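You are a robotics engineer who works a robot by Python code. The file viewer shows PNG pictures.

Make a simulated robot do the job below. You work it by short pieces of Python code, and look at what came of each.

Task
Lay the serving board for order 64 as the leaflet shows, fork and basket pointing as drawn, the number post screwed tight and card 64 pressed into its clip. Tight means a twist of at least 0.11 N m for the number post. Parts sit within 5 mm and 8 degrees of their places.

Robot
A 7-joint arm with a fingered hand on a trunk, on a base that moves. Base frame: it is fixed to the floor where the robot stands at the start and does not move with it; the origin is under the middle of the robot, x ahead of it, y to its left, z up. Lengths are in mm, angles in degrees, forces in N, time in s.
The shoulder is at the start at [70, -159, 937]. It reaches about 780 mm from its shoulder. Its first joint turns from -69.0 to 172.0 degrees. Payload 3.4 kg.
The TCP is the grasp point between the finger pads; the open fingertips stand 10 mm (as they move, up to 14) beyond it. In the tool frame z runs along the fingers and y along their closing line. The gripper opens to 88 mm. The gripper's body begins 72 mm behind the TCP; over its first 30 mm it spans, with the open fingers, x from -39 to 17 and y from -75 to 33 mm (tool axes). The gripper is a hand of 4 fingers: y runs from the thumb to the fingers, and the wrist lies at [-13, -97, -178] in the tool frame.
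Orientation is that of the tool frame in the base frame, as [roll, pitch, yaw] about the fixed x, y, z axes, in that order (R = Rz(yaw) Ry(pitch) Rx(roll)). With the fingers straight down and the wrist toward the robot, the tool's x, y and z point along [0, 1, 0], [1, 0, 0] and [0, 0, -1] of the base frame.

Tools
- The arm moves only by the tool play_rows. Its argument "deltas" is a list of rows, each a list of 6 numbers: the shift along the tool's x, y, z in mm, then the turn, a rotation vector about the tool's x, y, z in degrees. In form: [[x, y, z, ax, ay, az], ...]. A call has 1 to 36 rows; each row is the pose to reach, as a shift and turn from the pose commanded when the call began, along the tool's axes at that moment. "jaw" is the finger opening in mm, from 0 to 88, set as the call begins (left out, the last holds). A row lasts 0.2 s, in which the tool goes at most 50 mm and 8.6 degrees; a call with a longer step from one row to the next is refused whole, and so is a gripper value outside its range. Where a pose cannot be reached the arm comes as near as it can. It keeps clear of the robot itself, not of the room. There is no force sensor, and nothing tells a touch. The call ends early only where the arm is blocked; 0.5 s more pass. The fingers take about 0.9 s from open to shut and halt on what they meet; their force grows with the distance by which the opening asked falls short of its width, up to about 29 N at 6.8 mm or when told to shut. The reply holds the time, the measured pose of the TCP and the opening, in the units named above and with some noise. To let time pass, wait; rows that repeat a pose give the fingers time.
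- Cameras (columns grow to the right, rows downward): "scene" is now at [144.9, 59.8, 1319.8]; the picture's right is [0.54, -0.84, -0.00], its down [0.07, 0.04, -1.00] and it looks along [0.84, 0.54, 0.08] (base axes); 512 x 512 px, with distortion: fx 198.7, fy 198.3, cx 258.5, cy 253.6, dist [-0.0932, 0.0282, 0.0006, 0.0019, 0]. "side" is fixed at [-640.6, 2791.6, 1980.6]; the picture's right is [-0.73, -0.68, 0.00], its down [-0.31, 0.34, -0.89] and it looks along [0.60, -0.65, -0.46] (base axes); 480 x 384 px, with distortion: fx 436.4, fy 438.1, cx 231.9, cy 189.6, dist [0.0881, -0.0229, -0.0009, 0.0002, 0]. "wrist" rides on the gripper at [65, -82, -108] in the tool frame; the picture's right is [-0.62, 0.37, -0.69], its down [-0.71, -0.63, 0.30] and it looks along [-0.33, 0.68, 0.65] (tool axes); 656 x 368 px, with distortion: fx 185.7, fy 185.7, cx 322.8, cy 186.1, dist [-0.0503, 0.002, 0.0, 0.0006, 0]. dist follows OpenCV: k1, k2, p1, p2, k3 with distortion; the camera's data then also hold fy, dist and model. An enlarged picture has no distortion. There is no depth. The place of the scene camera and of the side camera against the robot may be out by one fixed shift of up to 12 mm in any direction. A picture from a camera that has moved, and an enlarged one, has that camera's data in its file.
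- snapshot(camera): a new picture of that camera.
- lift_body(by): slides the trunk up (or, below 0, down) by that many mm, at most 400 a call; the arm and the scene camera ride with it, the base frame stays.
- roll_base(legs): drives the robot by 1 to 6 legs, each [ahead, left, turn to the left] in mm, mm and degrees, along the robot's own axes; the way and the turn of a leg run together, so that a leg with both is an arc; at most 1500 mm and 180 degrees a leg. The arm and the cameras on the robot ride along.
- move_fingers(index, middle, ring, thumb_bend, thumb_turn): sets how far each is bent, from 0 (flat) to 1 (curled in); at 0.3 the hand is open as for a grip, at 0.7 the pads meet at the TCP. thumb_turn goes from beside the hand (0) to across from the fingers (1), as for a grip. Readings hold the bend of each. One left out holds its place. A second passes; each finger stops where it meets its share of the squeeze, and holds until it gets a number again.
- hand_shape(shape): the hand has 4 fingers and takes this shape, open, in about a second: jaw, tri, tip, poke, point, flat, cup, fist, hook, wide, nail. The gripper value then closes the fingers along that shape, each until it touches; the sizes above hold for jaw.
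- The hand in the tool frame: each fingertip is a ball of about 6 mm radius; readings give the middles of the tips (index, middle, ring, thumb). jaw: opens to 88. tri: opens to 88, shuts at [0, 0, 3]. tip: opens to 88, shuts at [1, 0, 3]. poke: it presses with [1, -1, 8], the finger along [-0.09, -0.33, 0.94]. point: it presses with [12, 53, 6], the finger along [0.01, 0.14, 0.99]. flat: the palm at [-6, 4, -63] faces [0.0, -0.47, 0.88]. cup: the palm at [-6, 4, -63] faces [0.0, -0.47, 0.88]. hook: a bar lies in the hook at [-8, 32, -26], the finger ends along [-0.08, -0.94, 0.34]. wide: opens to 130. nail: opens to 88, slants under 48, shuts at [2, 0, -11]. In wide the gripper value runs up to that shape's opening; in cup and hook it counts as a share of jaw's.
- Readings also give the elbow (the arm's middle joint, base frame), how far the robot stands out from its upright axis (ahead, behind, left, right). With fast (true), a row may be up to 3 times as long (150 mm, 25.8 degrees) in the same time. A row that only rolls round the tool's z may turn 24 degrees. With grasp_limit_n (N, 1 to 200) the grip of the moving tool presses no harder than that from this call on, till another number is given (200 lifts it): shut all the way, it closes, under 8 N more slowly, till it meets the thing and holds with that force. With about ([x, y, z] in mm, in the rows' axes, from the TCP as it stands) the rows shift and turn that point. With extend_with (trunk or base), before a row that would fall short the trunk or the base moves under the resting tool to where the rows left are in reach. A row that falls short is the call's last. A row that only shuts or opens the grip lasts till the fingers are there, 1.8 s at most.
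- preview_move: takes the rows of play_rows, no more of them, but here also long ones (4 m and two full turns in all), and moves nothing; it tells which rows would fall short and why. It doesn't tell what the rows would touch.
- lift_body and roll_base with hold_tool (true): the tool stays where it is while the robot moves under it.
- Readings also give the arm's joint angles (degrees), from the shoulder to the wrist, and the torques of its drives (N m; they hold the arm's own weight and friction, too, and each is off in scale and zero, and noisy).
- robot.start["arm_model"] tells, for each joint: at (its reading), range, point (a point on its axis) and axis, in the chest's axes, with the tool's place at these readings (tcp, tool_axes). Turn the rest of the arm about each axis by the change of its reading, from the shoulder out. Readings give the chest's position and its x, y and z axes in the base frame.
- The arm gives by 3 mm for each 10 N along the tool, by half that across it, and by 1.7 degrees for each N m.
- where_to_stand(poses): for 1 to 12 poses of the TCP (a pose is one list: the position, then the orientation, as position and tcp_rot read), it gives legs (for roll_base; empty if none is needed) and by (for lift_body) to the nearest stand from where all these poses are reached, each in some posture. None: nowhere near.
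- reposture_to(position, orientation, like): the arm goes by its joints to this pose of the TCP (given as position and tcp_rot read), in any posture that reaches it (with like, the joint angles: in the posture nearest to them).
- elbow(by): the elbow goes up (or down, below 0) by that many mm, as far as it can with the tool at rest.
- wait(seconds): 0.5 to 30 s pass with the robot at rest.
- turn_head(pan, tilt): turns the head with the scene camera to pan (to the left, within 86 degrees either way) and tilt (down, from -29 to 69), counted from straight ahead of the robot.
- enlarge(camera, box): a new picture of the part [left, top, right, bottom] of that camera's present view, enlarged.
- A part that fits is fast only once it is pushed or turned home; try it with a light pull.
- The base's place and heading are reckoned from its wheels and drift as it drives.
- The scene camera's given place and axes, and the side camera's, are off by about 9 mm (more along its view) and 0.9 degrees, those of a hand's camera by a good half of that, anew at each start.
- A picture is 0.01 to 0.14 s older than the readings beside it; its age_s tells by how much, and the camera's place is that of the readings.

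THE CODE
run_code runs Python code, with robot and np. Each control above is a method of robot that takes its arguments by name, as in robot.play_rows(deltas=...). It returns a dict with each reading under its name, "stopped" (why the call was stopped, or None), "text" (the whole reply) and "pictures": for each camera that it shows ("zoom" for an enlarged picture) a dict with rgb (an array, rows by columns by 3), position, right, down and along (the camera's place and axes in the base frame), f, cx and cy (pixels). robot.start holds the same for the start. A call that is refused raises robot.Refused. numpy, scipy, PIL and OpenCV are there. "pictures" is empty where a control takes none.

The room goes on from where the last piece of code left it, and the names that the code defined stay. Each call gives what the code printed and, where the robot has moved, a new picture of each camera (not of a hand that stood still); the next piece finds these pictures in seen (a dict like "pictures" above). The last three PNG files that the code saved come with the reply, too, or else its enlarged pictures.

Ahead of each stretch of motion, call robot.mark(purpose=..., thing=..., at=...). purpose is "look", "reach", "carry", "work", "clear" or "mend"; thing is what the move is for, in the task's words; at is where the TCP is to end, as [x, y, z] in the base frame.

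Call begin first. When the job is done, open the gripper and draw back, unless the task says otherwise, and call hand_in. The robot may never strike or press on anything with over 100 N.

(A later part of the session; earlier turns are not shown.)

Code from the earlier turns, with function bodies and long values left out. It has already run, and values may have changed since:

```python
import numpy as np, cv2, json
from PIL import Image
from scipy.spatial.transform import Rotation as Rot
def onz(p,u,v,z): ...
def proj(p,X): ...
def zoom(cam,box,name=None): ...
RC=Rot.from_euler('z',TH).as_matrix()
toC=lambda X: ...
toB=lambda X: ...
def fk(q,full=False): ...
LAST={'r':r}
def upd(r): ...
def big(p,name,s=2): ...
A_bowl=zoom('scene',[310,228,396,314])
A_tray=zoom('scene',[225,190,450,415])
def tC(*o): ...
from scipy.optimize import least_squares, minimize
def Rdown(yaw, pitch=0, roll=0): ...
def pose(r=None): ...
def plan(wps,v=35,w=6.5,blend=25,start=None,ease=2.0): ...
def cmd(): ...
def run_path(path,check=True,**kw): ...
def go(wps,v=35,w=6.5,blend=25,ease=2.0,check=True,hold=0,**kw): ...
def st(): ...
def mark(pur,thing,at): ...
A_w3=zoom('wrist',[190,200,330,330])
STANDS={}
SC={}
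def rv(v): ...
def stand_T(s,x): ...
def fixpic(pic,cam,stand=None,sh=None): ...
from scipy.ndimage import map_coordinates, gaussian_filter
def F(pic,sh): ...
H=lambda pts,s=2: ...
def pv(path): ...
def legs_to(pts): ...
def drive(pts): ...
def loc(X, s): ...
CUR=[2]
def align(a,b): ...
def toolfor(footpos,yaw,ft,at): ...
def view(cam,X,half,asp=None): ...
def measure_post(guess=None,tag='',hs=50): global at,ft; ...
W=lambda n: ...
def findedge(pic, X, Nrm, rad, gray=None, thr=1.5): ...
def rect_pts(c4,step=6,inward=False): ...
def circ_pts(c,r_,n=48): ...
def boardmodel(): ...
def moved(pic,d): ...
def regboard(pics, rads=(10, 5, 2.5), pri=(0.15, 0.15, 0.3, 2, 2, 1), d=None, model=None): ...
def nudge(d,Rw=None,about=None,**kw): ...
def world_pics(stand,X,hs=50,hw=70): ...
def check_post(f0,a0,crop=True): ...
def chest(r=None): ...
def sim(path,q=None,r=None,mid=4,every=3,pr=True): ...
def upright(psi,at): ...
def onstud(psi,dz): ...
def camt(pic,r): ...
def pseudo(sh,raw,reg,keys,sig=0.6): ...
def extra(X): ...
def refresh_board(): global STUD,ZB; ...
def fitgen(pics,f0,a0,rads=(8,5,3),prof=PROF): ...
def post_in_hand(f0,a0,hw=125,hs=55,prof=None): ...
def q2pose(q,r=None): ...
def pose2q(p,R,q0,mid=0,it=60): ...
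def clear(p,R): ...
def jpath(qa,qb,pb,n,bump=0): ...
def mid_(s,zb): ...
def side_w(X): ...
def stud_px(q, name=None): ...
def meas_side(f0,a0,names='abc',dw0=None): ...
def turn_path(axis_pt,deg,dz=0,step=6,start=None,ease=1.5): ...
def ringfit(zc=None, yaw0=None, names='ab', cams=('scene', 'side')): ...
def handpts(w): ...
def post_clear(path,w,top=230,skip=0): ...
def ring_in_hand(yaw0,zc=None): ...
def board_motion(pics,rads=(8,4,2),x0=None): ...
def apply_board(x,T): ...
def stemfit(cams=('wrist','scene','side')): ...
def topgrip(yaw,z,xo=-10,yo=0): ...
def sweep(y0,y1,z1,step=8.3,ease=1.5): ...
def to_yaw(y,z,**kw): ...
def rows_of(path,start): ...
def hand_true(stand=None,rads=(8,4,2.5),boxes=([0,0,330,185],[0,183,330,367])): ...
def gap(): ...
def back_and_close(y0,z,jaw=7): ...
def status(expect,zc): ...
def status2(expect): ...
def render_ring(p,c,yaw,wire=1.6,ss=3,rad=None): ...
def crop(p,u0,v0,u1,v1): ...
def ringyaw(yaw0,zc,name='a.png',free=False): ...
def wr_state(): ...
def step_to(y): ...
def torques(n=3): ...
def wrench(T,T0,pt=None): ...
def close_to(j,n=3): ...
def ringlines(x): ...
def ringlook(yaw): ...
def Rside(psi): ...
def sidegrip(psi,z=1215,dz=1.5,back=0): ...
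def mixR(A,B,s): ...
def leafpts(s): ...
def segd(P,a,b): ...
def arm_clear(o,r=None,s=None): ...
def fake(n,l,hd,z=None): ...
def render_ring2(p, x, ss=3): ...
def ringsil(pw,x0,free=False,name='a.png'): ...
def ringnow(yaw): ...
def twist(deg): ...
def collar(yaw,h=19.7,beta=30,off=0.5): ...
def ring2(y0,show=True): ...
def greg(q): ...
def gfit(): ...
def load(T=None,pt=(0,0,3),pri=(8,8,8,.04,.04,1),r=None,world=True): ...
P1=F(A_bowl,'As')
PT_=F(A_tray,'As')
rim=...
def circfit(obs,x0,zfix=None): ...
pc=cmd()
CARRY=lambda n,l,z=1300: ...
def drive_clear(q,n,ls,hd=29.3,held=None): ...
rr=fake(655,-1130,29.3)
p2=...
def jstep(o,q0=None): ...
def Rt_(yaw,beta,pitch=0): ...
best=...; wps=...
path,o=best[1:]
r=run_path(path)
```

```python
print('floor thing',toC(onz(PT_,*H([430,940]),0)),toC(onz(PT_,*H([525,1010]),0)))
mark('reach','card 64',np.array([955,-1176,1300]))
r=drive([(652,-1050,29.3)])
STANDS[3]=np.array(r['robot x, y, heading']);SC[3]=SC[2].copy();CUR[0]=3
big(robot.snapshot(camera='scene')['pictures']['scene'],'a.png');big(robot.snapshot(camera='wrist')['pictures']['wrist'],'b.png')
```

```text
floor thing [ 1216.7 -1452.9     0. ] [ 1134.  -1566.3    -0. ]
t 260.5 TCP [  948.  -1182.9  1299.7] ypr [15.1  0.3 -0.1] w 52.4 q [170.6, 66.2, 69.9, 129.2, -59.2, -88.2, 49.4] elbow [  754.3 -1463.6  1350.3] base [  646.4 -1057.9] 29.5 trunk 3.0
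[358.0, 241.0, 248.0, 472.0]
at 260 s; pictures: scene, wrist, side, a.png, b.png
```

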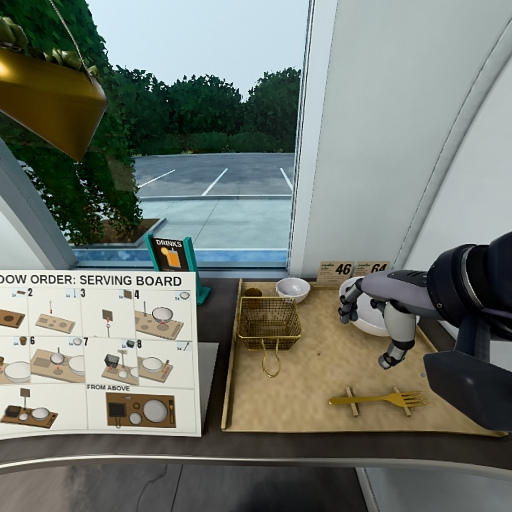

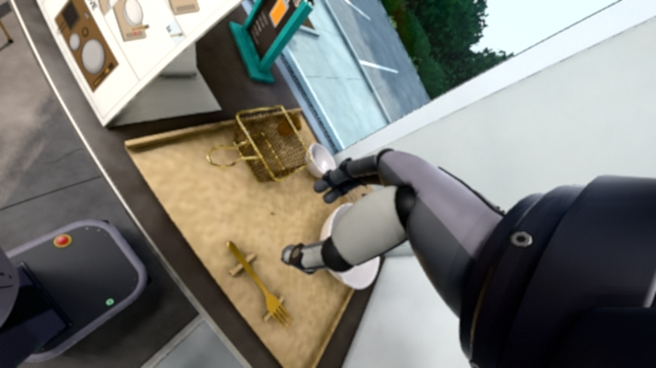

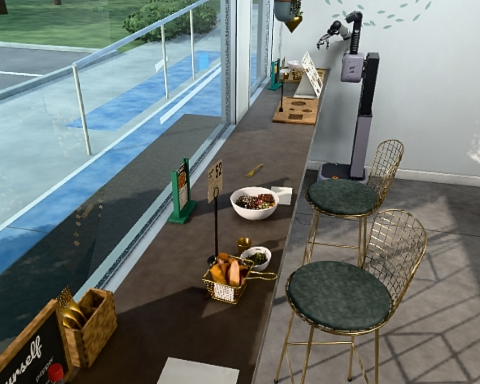

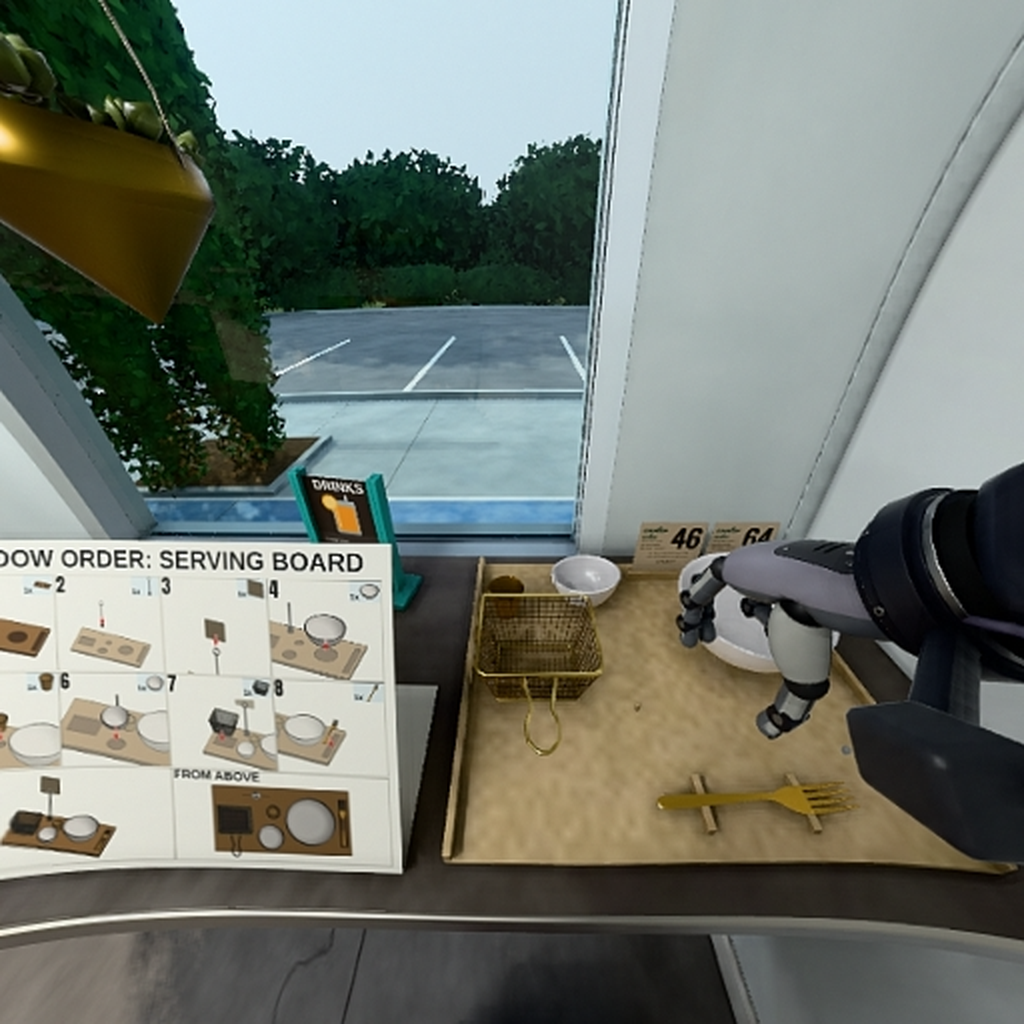

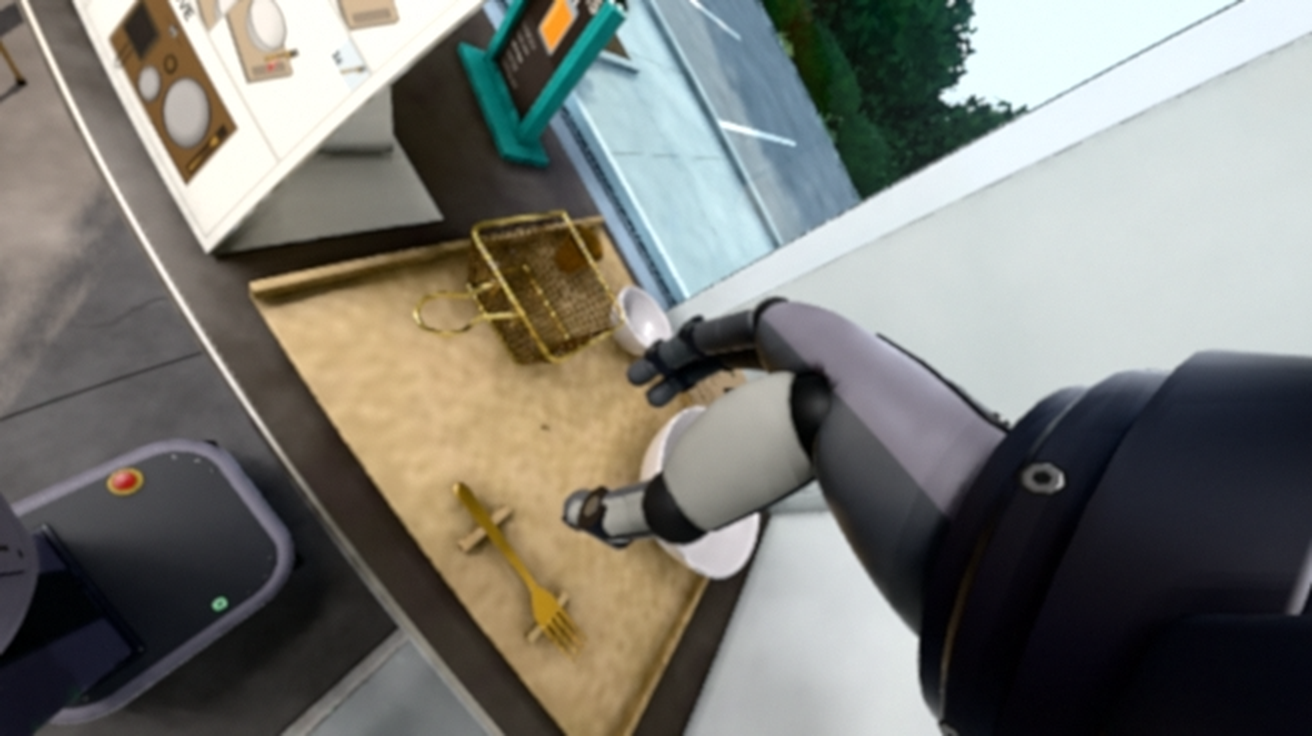

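```python
def ortho(pic,z,nr=(900,1340),lr=(-970,-1500),res=1.):
    nn=np.arange(nr[1],nr[0],-res);ll=np.arange(lr[0],lr[1],-res);Ng,Lg=np.meshgrid(nn,ll,indexing='ij')
    X=toB(np.c_[Ng.ravel(),Lg.ravel(),np.full(Ng.size,z)]);uv=proj(pic,X).reshape(len(nn),len(ll),2).astype(np.float32)
    return cv2.remap(pic['rgb'],uv[...,0],uv[...,1],cv2.INTER_CUBIC)
def hp(pic,s0=1.,s1=7):
    g=np.log(pic['rgb'].astype(float).mean(2)+8);return gaussian_filter(g,s0)-gaussian_filter(g,s1)
def samp(img,pic,X):
    uv=proj(pic,toB(X));return map_coordinates(img,uv.T[::-1],order=1,mode='constant',cval=np.nan)
def floorpts(z,boxes=((935,1000,-1005,-1045),(930,1030,-1110,-1180),(1005,1050,-1170,-1185),(1005,1060,-1225,-1400),(1060,1120,-1235,-1275),(926,936,-1040,-1400))):
    return np.array([(n,l,z) for a,b,c,d in boxes for n in np.arange(a,b,2.) for l in np.arange(c,d,-2.)])
T3=zoom('scene',[205,255,455,450]);T3f=fixpic(T3,'scene',3)
Image.fromarray(np.hstack([ortho(PT_,1061),ortho(T3f,1061)])).resize((1590,660)).save('a.png');big(T3,'b.png')
S3=dict(tray=T3,bask=zoom('scene',[230,270,330,385]),fork=zoom('scene',[320,365,440,435]),card=zoom('scene',[305,240,405,320]),w=zoom('wrist',[110,80,400,367]),w2=zoom('wrist',[190,95,350,200]),w3=zoom('wrist',[200,225,330,340]))
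big(S3['card'],'c.png')
```

```text
at 260 s; pictures: a.png, b.png, c.png
```

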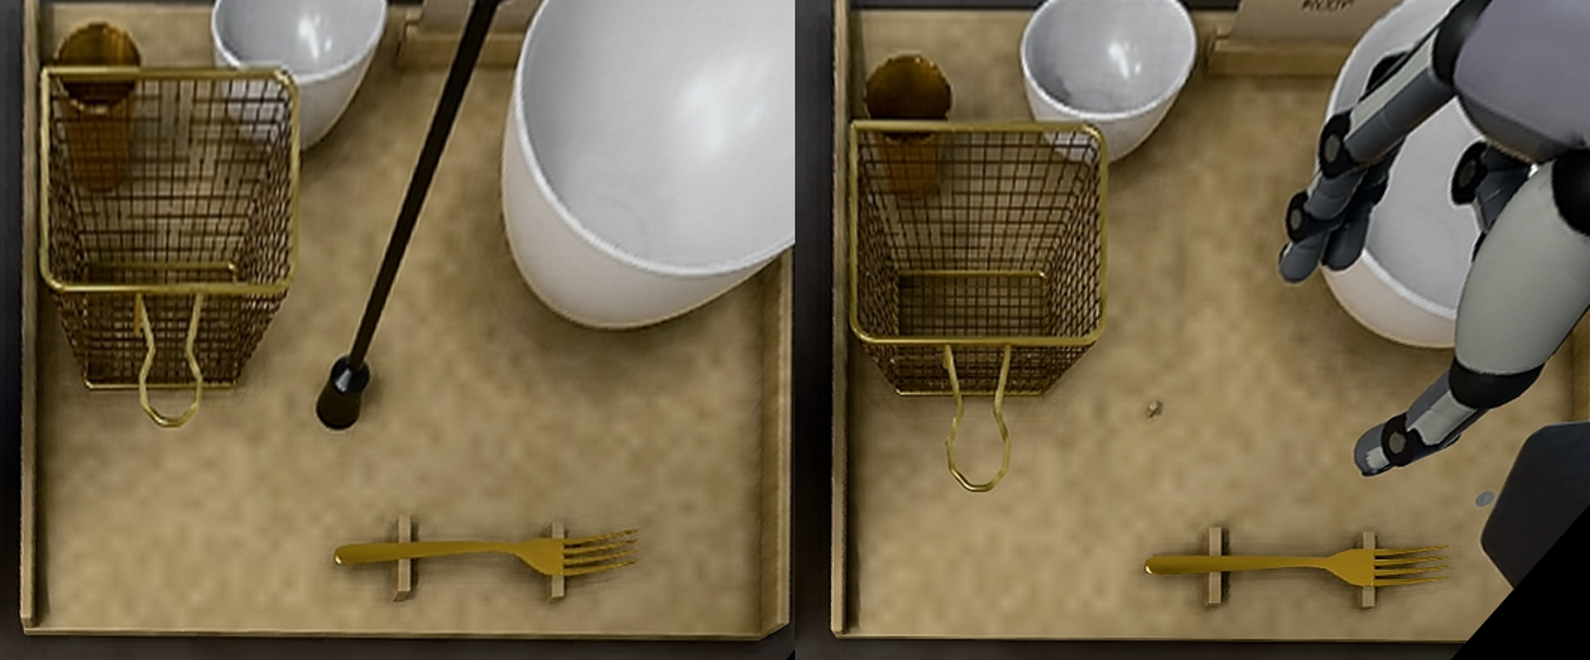

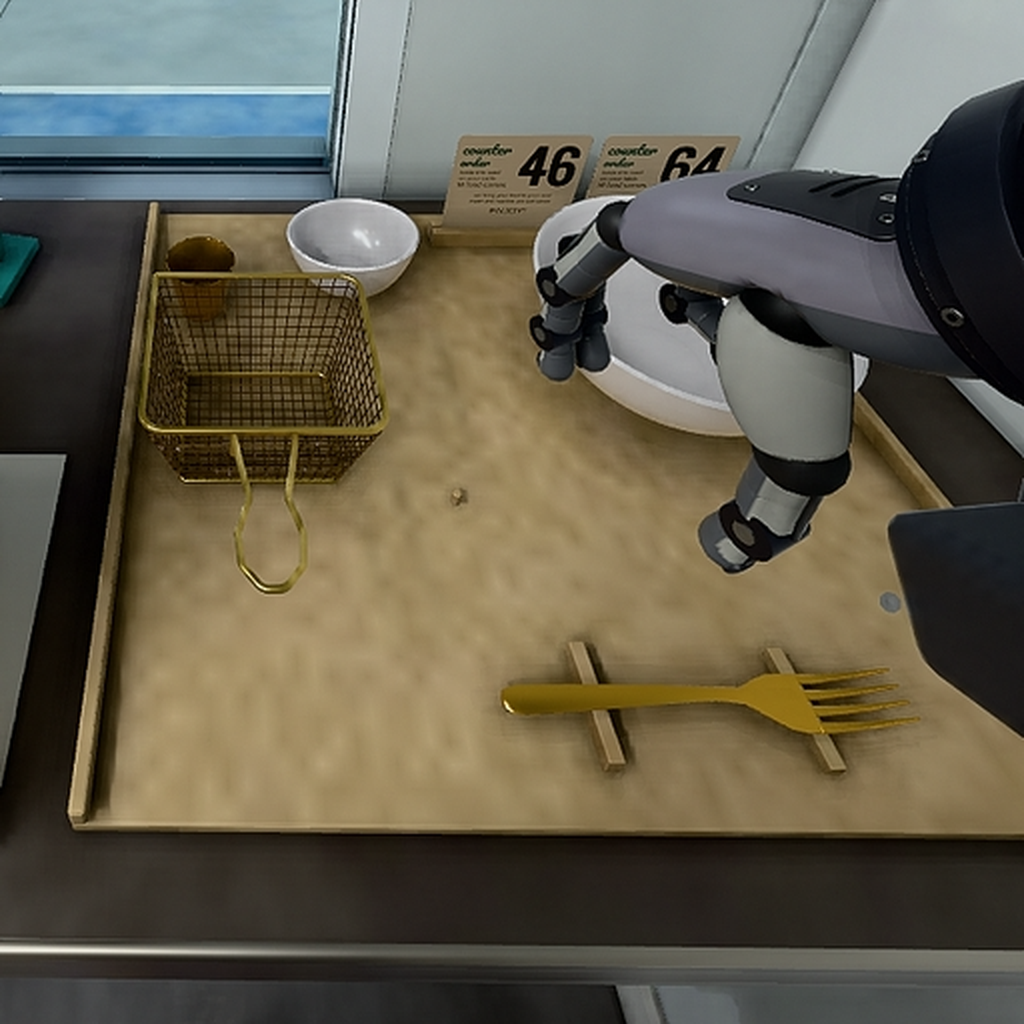

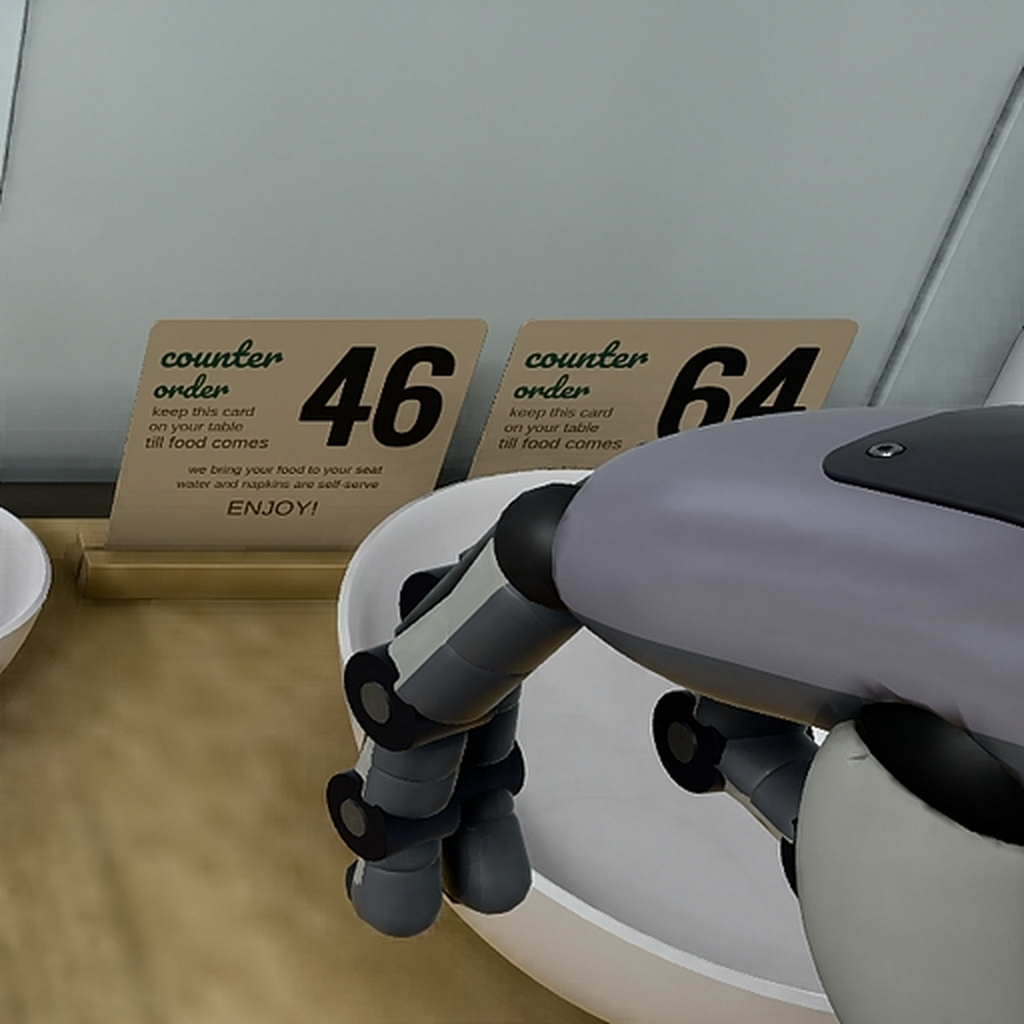

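```python
def ncc(a,b):
    m=np.isfinite(a)&np.isfinite(b);a=np.clip(a[m]-a[m].mean(),-.06,.06);b=np.clip(b[m]-b[m].mean(),-.06,.06);return (a@b)/np.sqrt((a@a)*(b@b))
def shiftfit(pa,pb,z,x0=(0,0,0),X=None,ha=None,hb=None,grid=0):
    # finds the planar move that takes points as seen by pa onto pb
    X=floorpts(z) if X is None else X;c=X.mean(0);ha=hp(pa) if ha is None else ha;hb=hp(pb) if hb is None else hb;a=samp(ha,pa,X)
    T=lambda y:(X-c)@rv([0,0,y[2]]).T+c+[y[0],y[1],0]
    f=lambda y:-ncc(a,samp(hb,pb,T(y)))
    x0=np.array(x0,float)
    if grid: x0=min((x0+[i,j,0] for i in range(-grid,grid+1,3) for j in range(-grid,grid+1,3)),key=f)
    o=minimize(f,x0,method='Nelder-Mead',options=dict(initial_simplex=x0+np.vstack([np.zeros(3),np.diag([1.5,1.5,.4])]),xatol=.02,fatol=1e-5));return o.x,-o.fun,c
def regtray(pic,s,ref=None,z=1062,X=None):
    for it in range(2):
        p=fixpic(pic,'scene',s);x,sc,c=shiftfit(ref or PT_,p,z,grid=21 if it==0 else 0,X=X)
        # world point c is seen at c+x: correct the stand by the inverse
        R,t=stand_T(s,SC[s]);Rd=rv([0,0,-x[2]]);cb=toB(c);xb=toB([x[0],x[1],0])
        R2=Rd@R;t2=Rd@(t-cb-xb)+cb;b=np.r_[STANDS[s][:2],0];SC[s]=np.r_[(R2@b+t2-b)[:2],SC[s][2]-x[2]]
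    print('stand',s,'SC',SC[s].round(2).tolist(),'ncc',round(sc,2),'last',x.round(2).tolist())
regtray(T3,3)
T3f=fixpic(T3,'scene',3);W3f=fixpic(S3['w'],'wrist',3)
for z in(1058,1061,1064,1067):
    x,sc,c=shiftfit(T3f,W3f,z,hb=hp(W3f,1.5,10));x2,sc2,c=shiftfit(PT_,F(A_w3,'Aw'),z,hb=hp(A_w3,1,7));print(z,x.round(2),round(sc,2),'|',x2.round(2),round(sc2,2))
print(T3f['position']@RC,W3f['position']@RC)
```

```text
stand 3 SC [7.86, 1.71, 0.09] ncc 0.68 last [-0.01, -0.0, 0.0]
1058 [ 2.   0.4 -0.7] 0.53 | [-4.1  0.7 -0.1] 0.72
1061 [ 2.2 -0.5 -0.6] 0.49 | [-2.5  0.3 -0.1] 0.66
1064 [ 2.2 -1.4 -0.5] 0.44 | [-0.5  0.1 -0.1] 0.61
1067 [ 2.4 -2.2 -0.3] 0.41 | [ 1.3 -0.   0.1] 0.57
[  809.7 -1054.9  1513.1] [  860.3 -1148.3  1409.4]
at 260 s; pictures: none, as the robot has not moved
```

```python
Lc=lambda X:loc(toB(X),CUR[0])
def Wd(X):
    R,t=stand_T(CUR[0],SC[CUR[0]]);return toC(R@toB(X)+t)
c3=fixpic(S3['card'],'scene',3)
for nm,uv in dict(TL=(522,320),TR=(860,320),TL46=(153,320),TR46=(490,320)).items(): print(nm,toC(onz(c3,*H(uv),1174)))
for nm,uv in dict(TL=(418,150),TR=(749,153)).items(): print(nm,toC(onz(P1,*H(uv),1174)))
pc=cmd();tgt=Lc([1299,-1410,1212])
wps=[(Lc([1240,-1375,1265]),Rdown(3)),(tgt,Rdown(0))]
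path=plan(wps,v=40,w=7,blend=60,start=pc);print(len(path),pv(path));o=sim(path)
mark('reach','card 64',Lc([1299,-1410,1157]))
r=run_path(path,jaw=36);st();print(r['fingertips'])
cw=fixpic(view('wrist',Lc([1299,-1410,1150]),130),'wrist',3);cs=fixpic(view('scene',Lc([1299,-1400,1175]),45),'scene',3)
big(cw,'a.png');big(cs,'b.png')
```

```text
TL [ 1300.8 -1355.8  1174. ]
TR [ 1300.7 -1461.3  1174. ]
TL46 [ 1300.8 -1240.4  1174. ]
TR46 [ 1300.8 -1345.8  1174. ]
TL [ 1297.9 -1357.2  1174. ]
TR [ 1296.7 -1462.1  1174. ]
13 every row is in reach
0 [164.  67.  75. 129. -62. -90.  49.] 0.0 el [  764. -1465.  1342.] wr [  866. -1225.  1477.]
3 [149.  70.  76. 117. -75. -89.  38.] 0.0 el [  789. -1471.  1316.] wr [  953. -1279.  1466.]
6 [139.  66.  74.  97. -82. -82.  25.] 0.0 el [  819. -1460.  1316.] wr [ 1048. -1337.  1454.]
9 [128.  55.  72.  68. -81. -74.  10.] 0.0 el [  871. -1429.  1323.] wr [ 1140. -1393.  1433.]
12 [118.  46.  72.  48. -78. -68.   1.] 0.0 el [  912. -1399.  1309.] wr [ 1194. -1421.  1390.]
t 264.4 TCP [ 1289.7 -1411.2  1213.5] ypr [ 0.2 -0.2 -0.1] w 36.9 q [121.6, 45.8, 64.8, 48.9, -73.2, -65.6, 0.5] elbow [  909.4 -1397.4  1317.8] base [  646.4 -1057.9] 29.5 trunk 3.0
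[[6.6, 24.1, 3.3], [-7.8, 23.8, 3.0], [-21.0, -5.5, -45.4], [-0.3, -24.5, 2.0]]
at 264 s; pictures: scene, wrist, side, a.png, b.png
```

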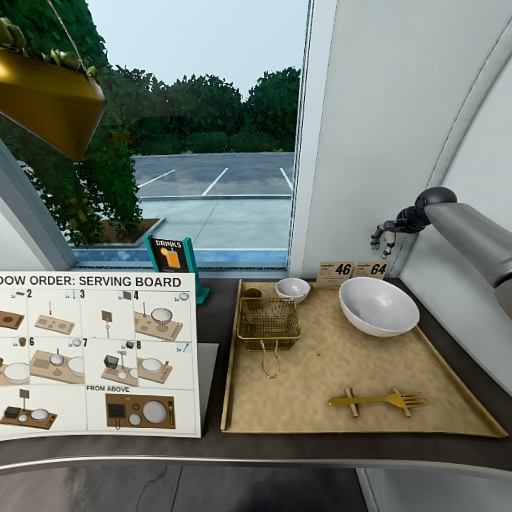

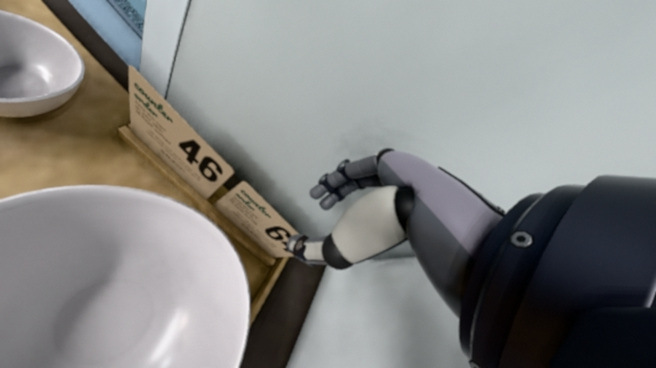

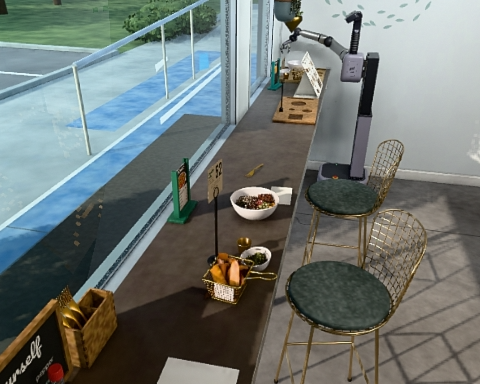

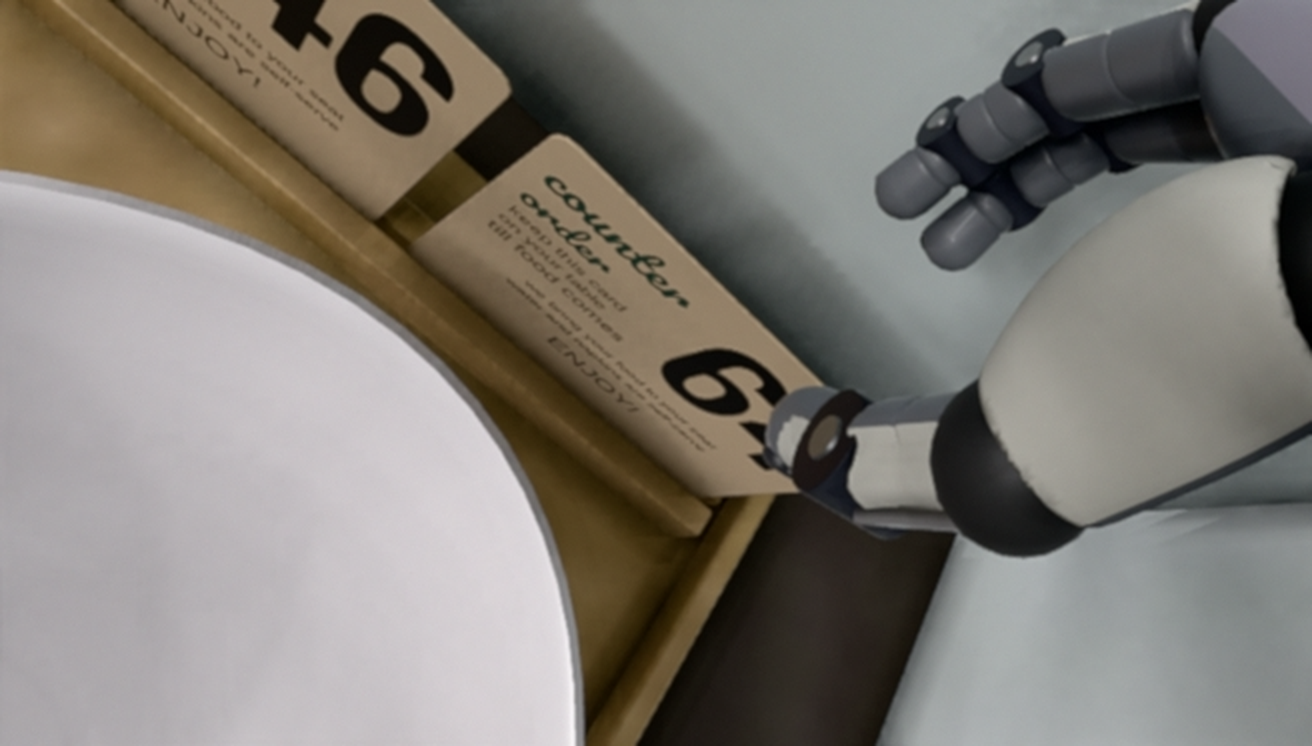

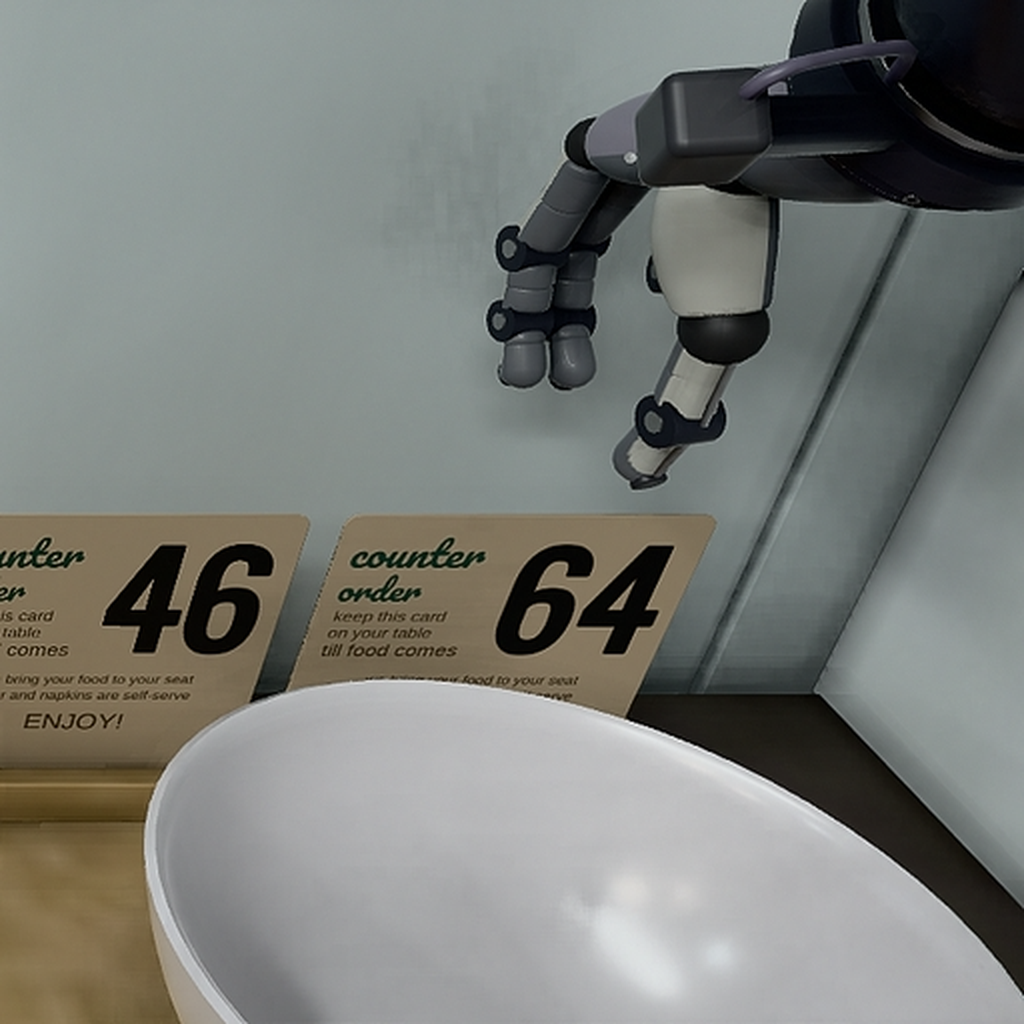

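```python
for nm,a,b in[('TL',(562,128),(348,515)),('46TR',(516,88),(313,514)),('c',(551,186),(357,557)),('6',(712,389),(527,622)),('s',(590,293),(453,651)),('46 6',(378,94),(213,622))]:
    print(nm,*tC((cw,*H(a)),(cs,*H(b))))
print(Wd(pose()[0]),Wd(cmd()[0]))
for nm,uv in dict(TL=(348,515),TR=(720,516)).items(): print(nm,toC(onz(cs,*H(uv),1174)))
fx=lambda cam,box:fixpic(zoom(cam,box),cam,CUR[0])
S3b=dict(tray=fx('scene',[205,255,511,450]),bowl=fx('scene',[330,260,430,350]),small=fx('scene',[235,262,321,320]),bask=fx('scene',[225,285,320,390]),fork=fx('scene',[320,365,440,435]),wb=fx('wrist',[0,170,290,367]),ws=fx('wrist',[0,0,200,130]))
big(S3b['wb'],'a.png');big(S3b['small'],'b.png');big(S3b['bowl'],'c.png')
```

```text
TL [ 1303.6 -1356.9  1172.8] [0.8, 0.8]
46TR [ 1302.7 -1346.5  1173.7] [0.6, 0.6]
c [ 1302.2 -1363.5  1158.3] [0.0, 0.0]
6 [ 1307.6 -1425.1  1130.1] [0.7, 0.7]
s [ 1300.7 -1393.   1129. ] [6.2, 6.2]
46 6 [ 1305.  -1329.1  1132.3] [0.1, 0.1]
[ 1298.  -1412.6  1213.5] [ 1299. -1410.  1212.]
TL [ 1300.9 -1356.2  1174. ]
TR [ 1300.3 -1461.7  1174. ]
at 264 s; pictures: a.png, b.png, c.png
```

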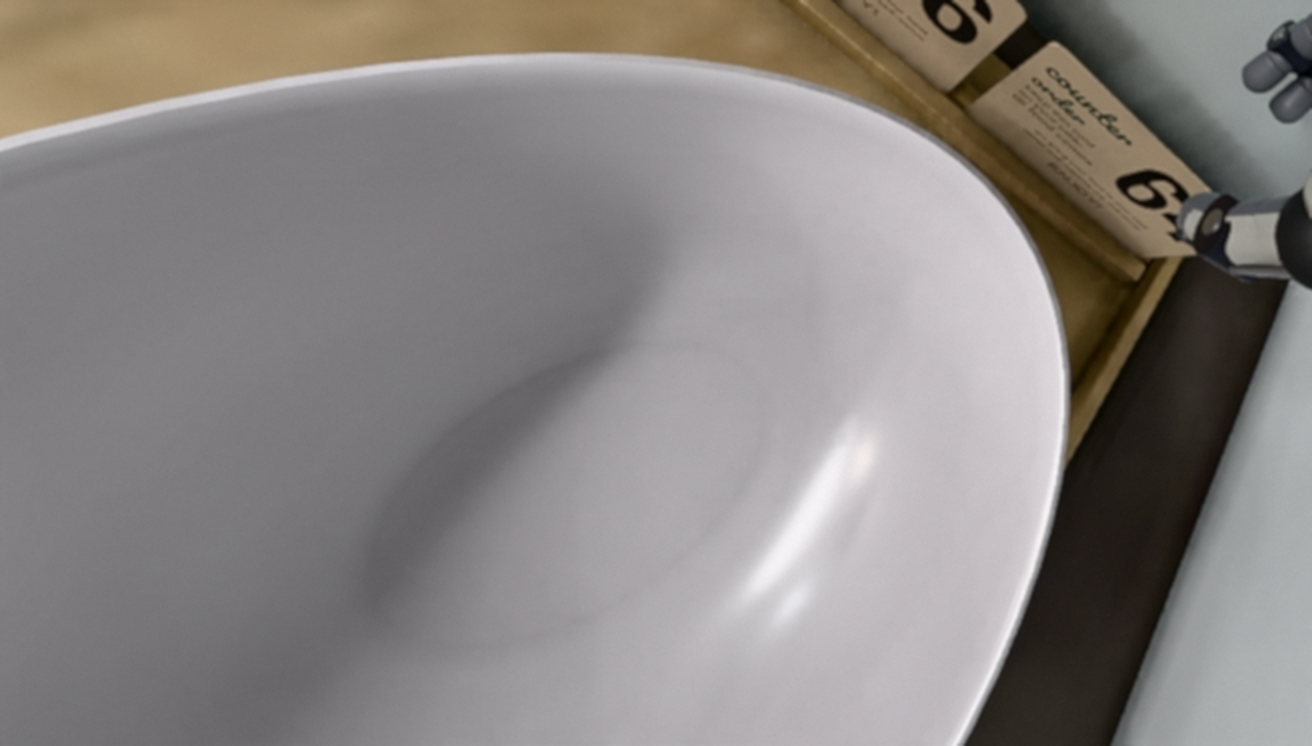

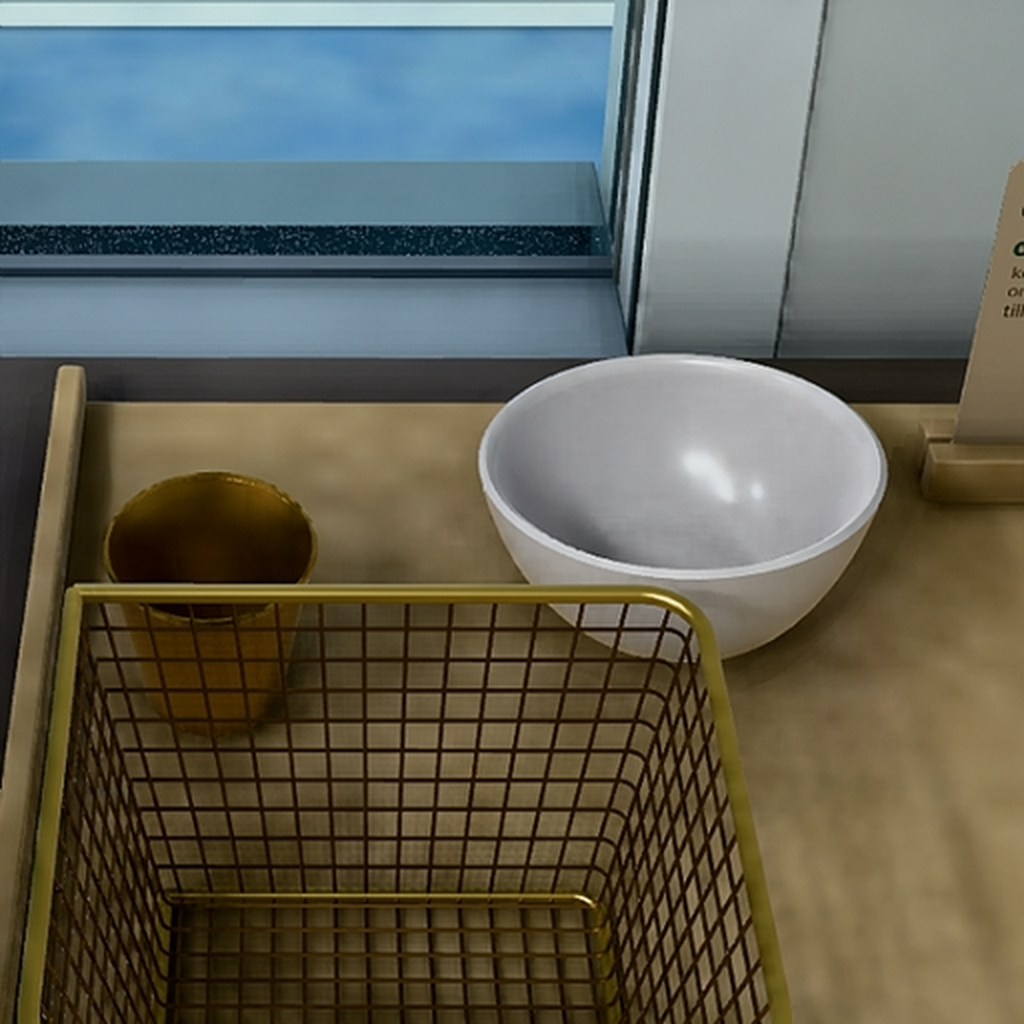

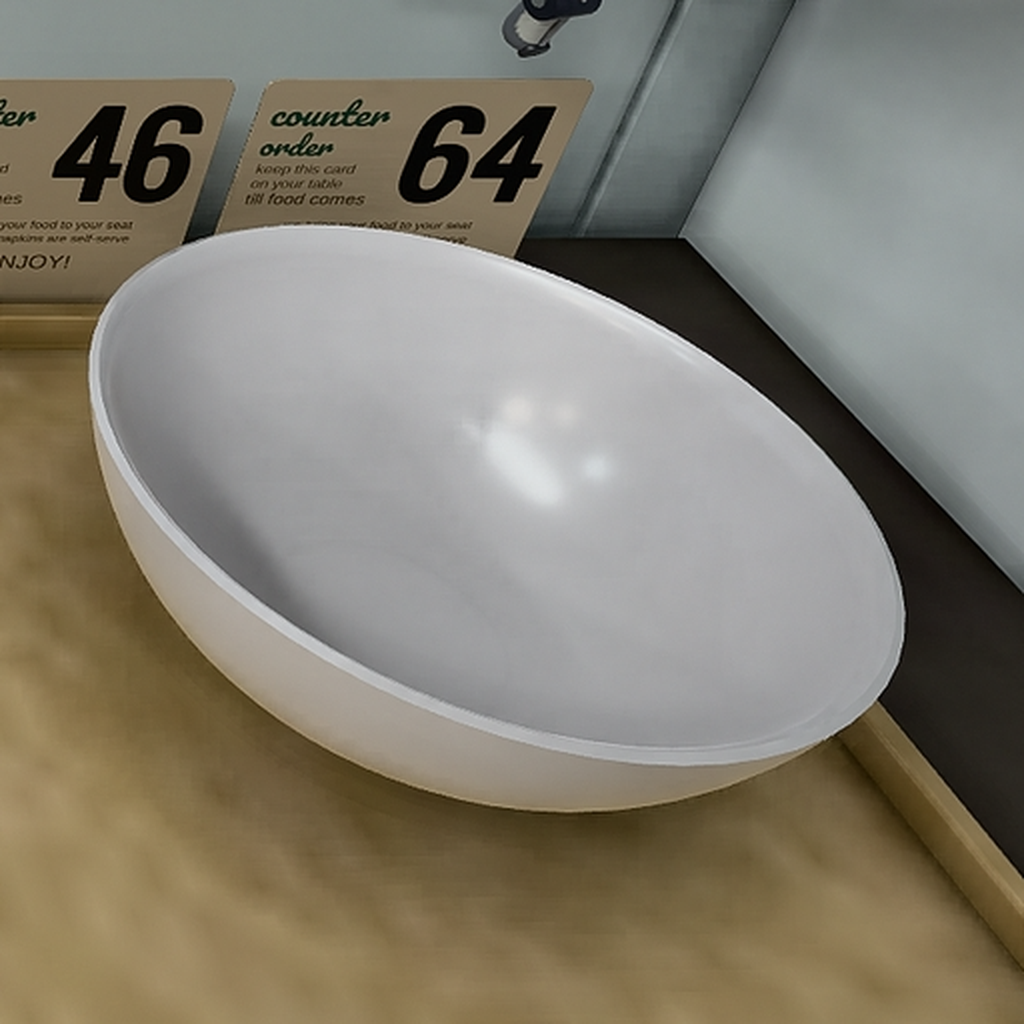

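```python
pc=cmd();dl=Lc([1303.3,-1409.8,1158.5])-pose()[0];tgt=pc[0]+dl
mark('reach','card 64',tgt)
r=go([(tgt+[0,0,30],Rdown(0)),(tgt,Rdown(0))],v=20,blend=10,jaw=26)
r=upd(robot.play_rows(deltas=[[0]*6],jaw=0,grasp_limit_n=200));print(r['fingertips'],r['width'],Wd(pose()[0]))
cw=fixpic(view('wrist',Lc([1299,-1410,1140]),130),'wrist',3);cs=fixpic(view('scene',Lc([1299,-1400,1175]),45),'scene',3)
big(cw,'a.png');big(cs,'b.png')
```

```text
t 265.8 TCP [ 1295.5 -1407.   1158.3] ypr [ 0.2 -0.2 -0.2] w 25.3 q [117.6, 49.0, 63.8, 55.3, -75.4, -59.1, 3.9] elbow [  906.1 -1406.4  1295.1] base [  646.4 -1057.9] 29.5 trunk 3.0
[[7.7, 3.3, 2.9], [-6.9, 3.1, 1.9], [-20.7, -5.5, -52.0], [1.4, -5.0, 1.6]] 0.1 [ 1304.4 -1408.2  1157.5]
at 268 s; pictures: scene, wrist, side, a.png, b.png
```

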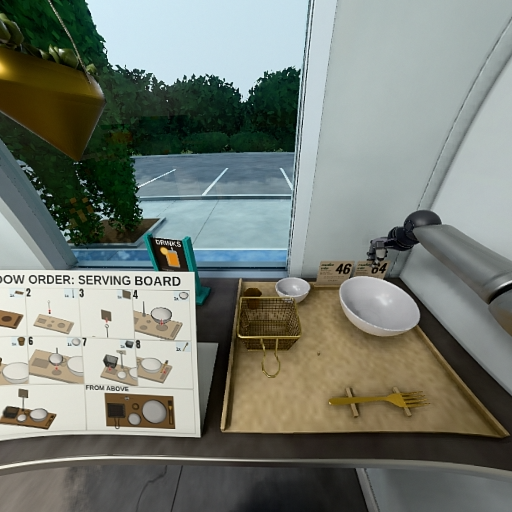

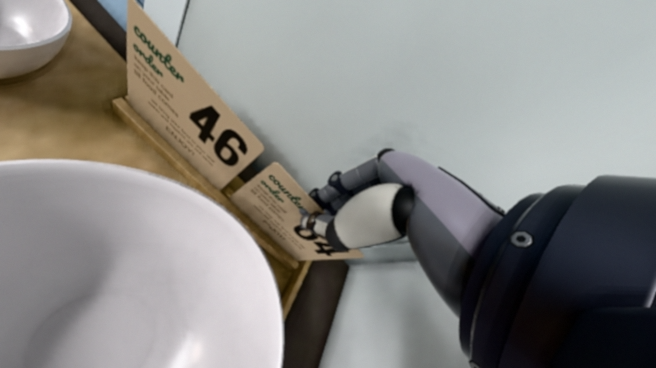

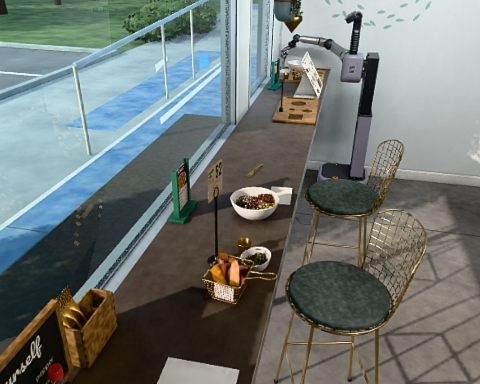

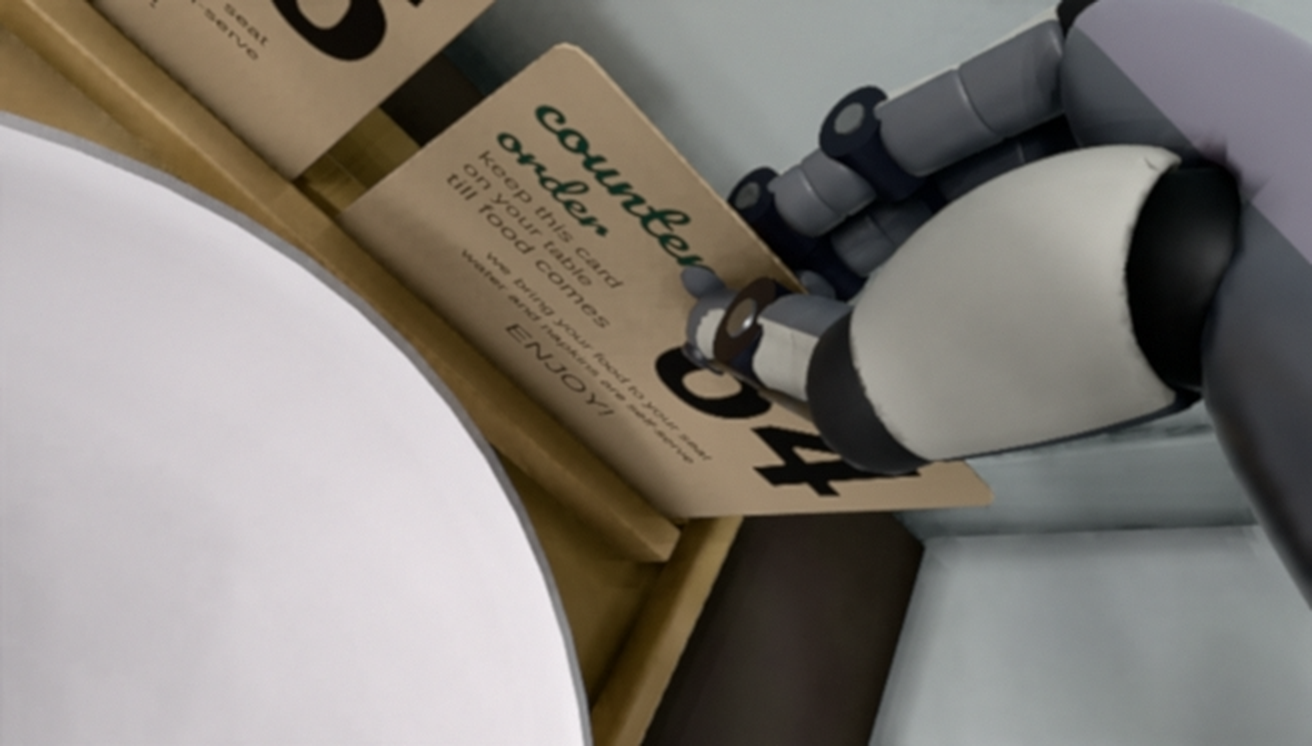

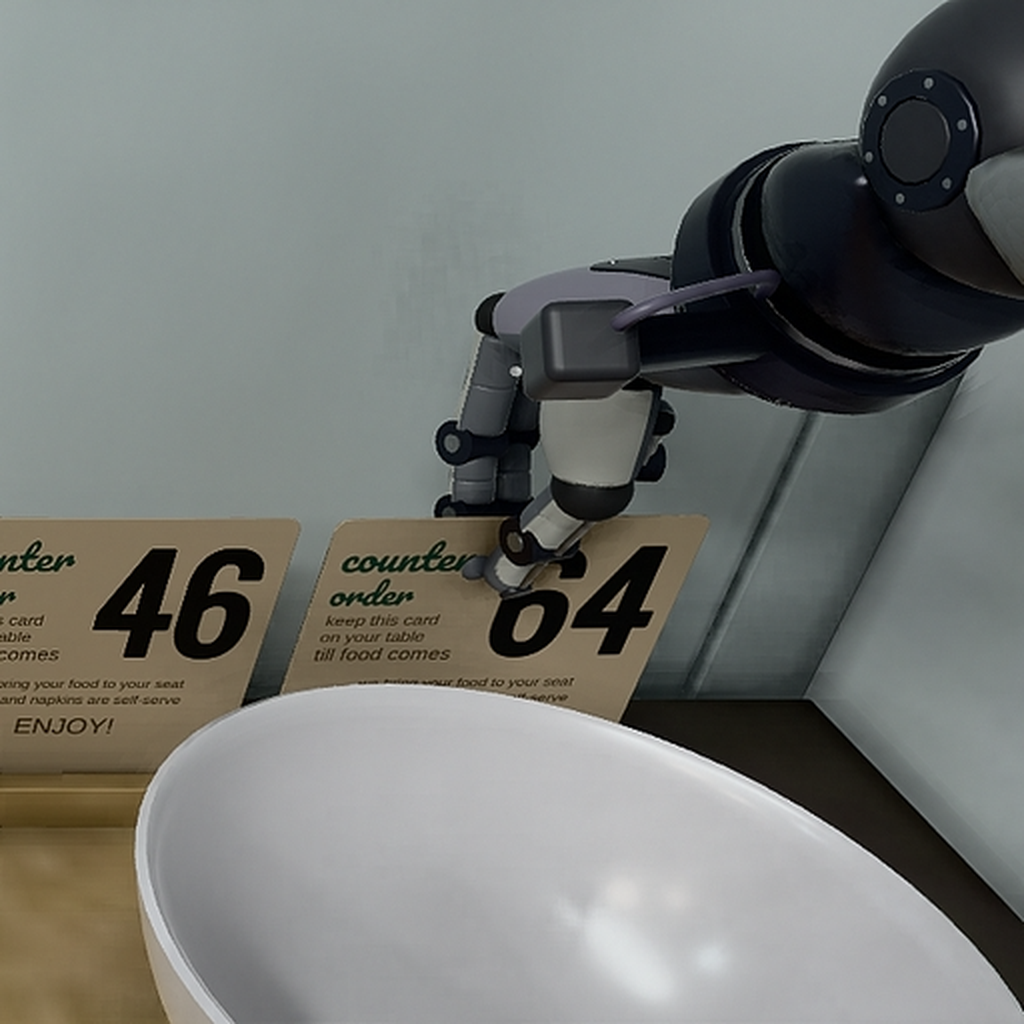

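```python
pc=cmd();nb,lb=toC(np.r_[LAST['r']['robot x, y, heading'][:2],0])[:2]
wps=[(pc[0]+[0,0,45],pc[1]),(pc[0]+[-15,5,125],pc[1]),(np.array([nb+340,lb-90,1375]),Rdown(-10))]
path=plan(wps,v=34,w=6,blend=50,start=pc,ease=3);print(len(path),pv(path));o=sim(path)
CARDP=np.array([[x_,0,z_] for x_ in(-55,0,55) for z_ in(-15,40,98)],float)
print(drive_clear(o[-1][0],nb,np.arange(lb,-130,40),held=CARDP))
rr=fake(650,-130,29.3)
p2=plan([(np.array([1139,-100,1400]),Rdown(-16)),(np.array([1139,-100,1352]),Rdown(-16))],start=(np.array([990,-220,1375]),Rdown(-10)));o2=sim(p2,q=o[-1][0],r=rr)
```

```text
19 every row is in reach
0 [118.  49.  64.  55. -75. -60.   4.] 0.0 el [  909. -1409.  1298.] wr [ 1199. -1418.  1340.]
3 [123.  43.  66.  45. -73. -69.  -0.] 0.0 el [  914. -1389.  1326.] wr [ 1192. -1416.  1416.]
6 [135.  48.  65.  62. -77. -76.  13.] 0.0 el [  877. -1406.  1353.] wr [ 1143. -1376.  1472.]
9 [146.  54.  66.  86. -80. -83.  32.] 0.0 el [  837. -1427.  1362.] wr [ 1070. -1310.  1495.]
12 [152.  54.  72. 100. -78. -93.  49.] 0.0 el [  818. -1426.  1375.] wr [  997. -1243.  1518.]
15 [ 156.   49.   80.  107.  -71. -101.   65.] 0.0 el [  810. -1408.  1401.] wr [  925. -1177.  1541.]
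18 [ 158.   44.   85.  107.  -66. -105.   72.] 0.0 el [  808. -1391.  1417.] wr [  889. -1144.  1553.]
(array([184,  32]), array([ 807.7, -470.5, 1417.1]), array([ 889.1, -223. , 1552.8]))
0 [ 157.   43.   85.  106.  -67. -105.   72.] 0.0 el [ 816. -457. 1419.] wr [ 899. -210. 1554.]
3 [ 151.   26.   82.   87.  -72. -101.   70.] 0.0 el [ 857. -386. 1443.] wr [ 973. -146. 1566.]
6 [145.   9.  77.  65. -74. -98.  66.] 0.0 el [ 890. -306. 1441.] wr [1042.  -86. 1563.]
8 [144.  12.  76.  74. -75. -94.  71.] 0.0 el [ 893. -321. 1437.] wr [1042.  -85. 1530.]
at 268 s; pictures: scene, wrist, side
```

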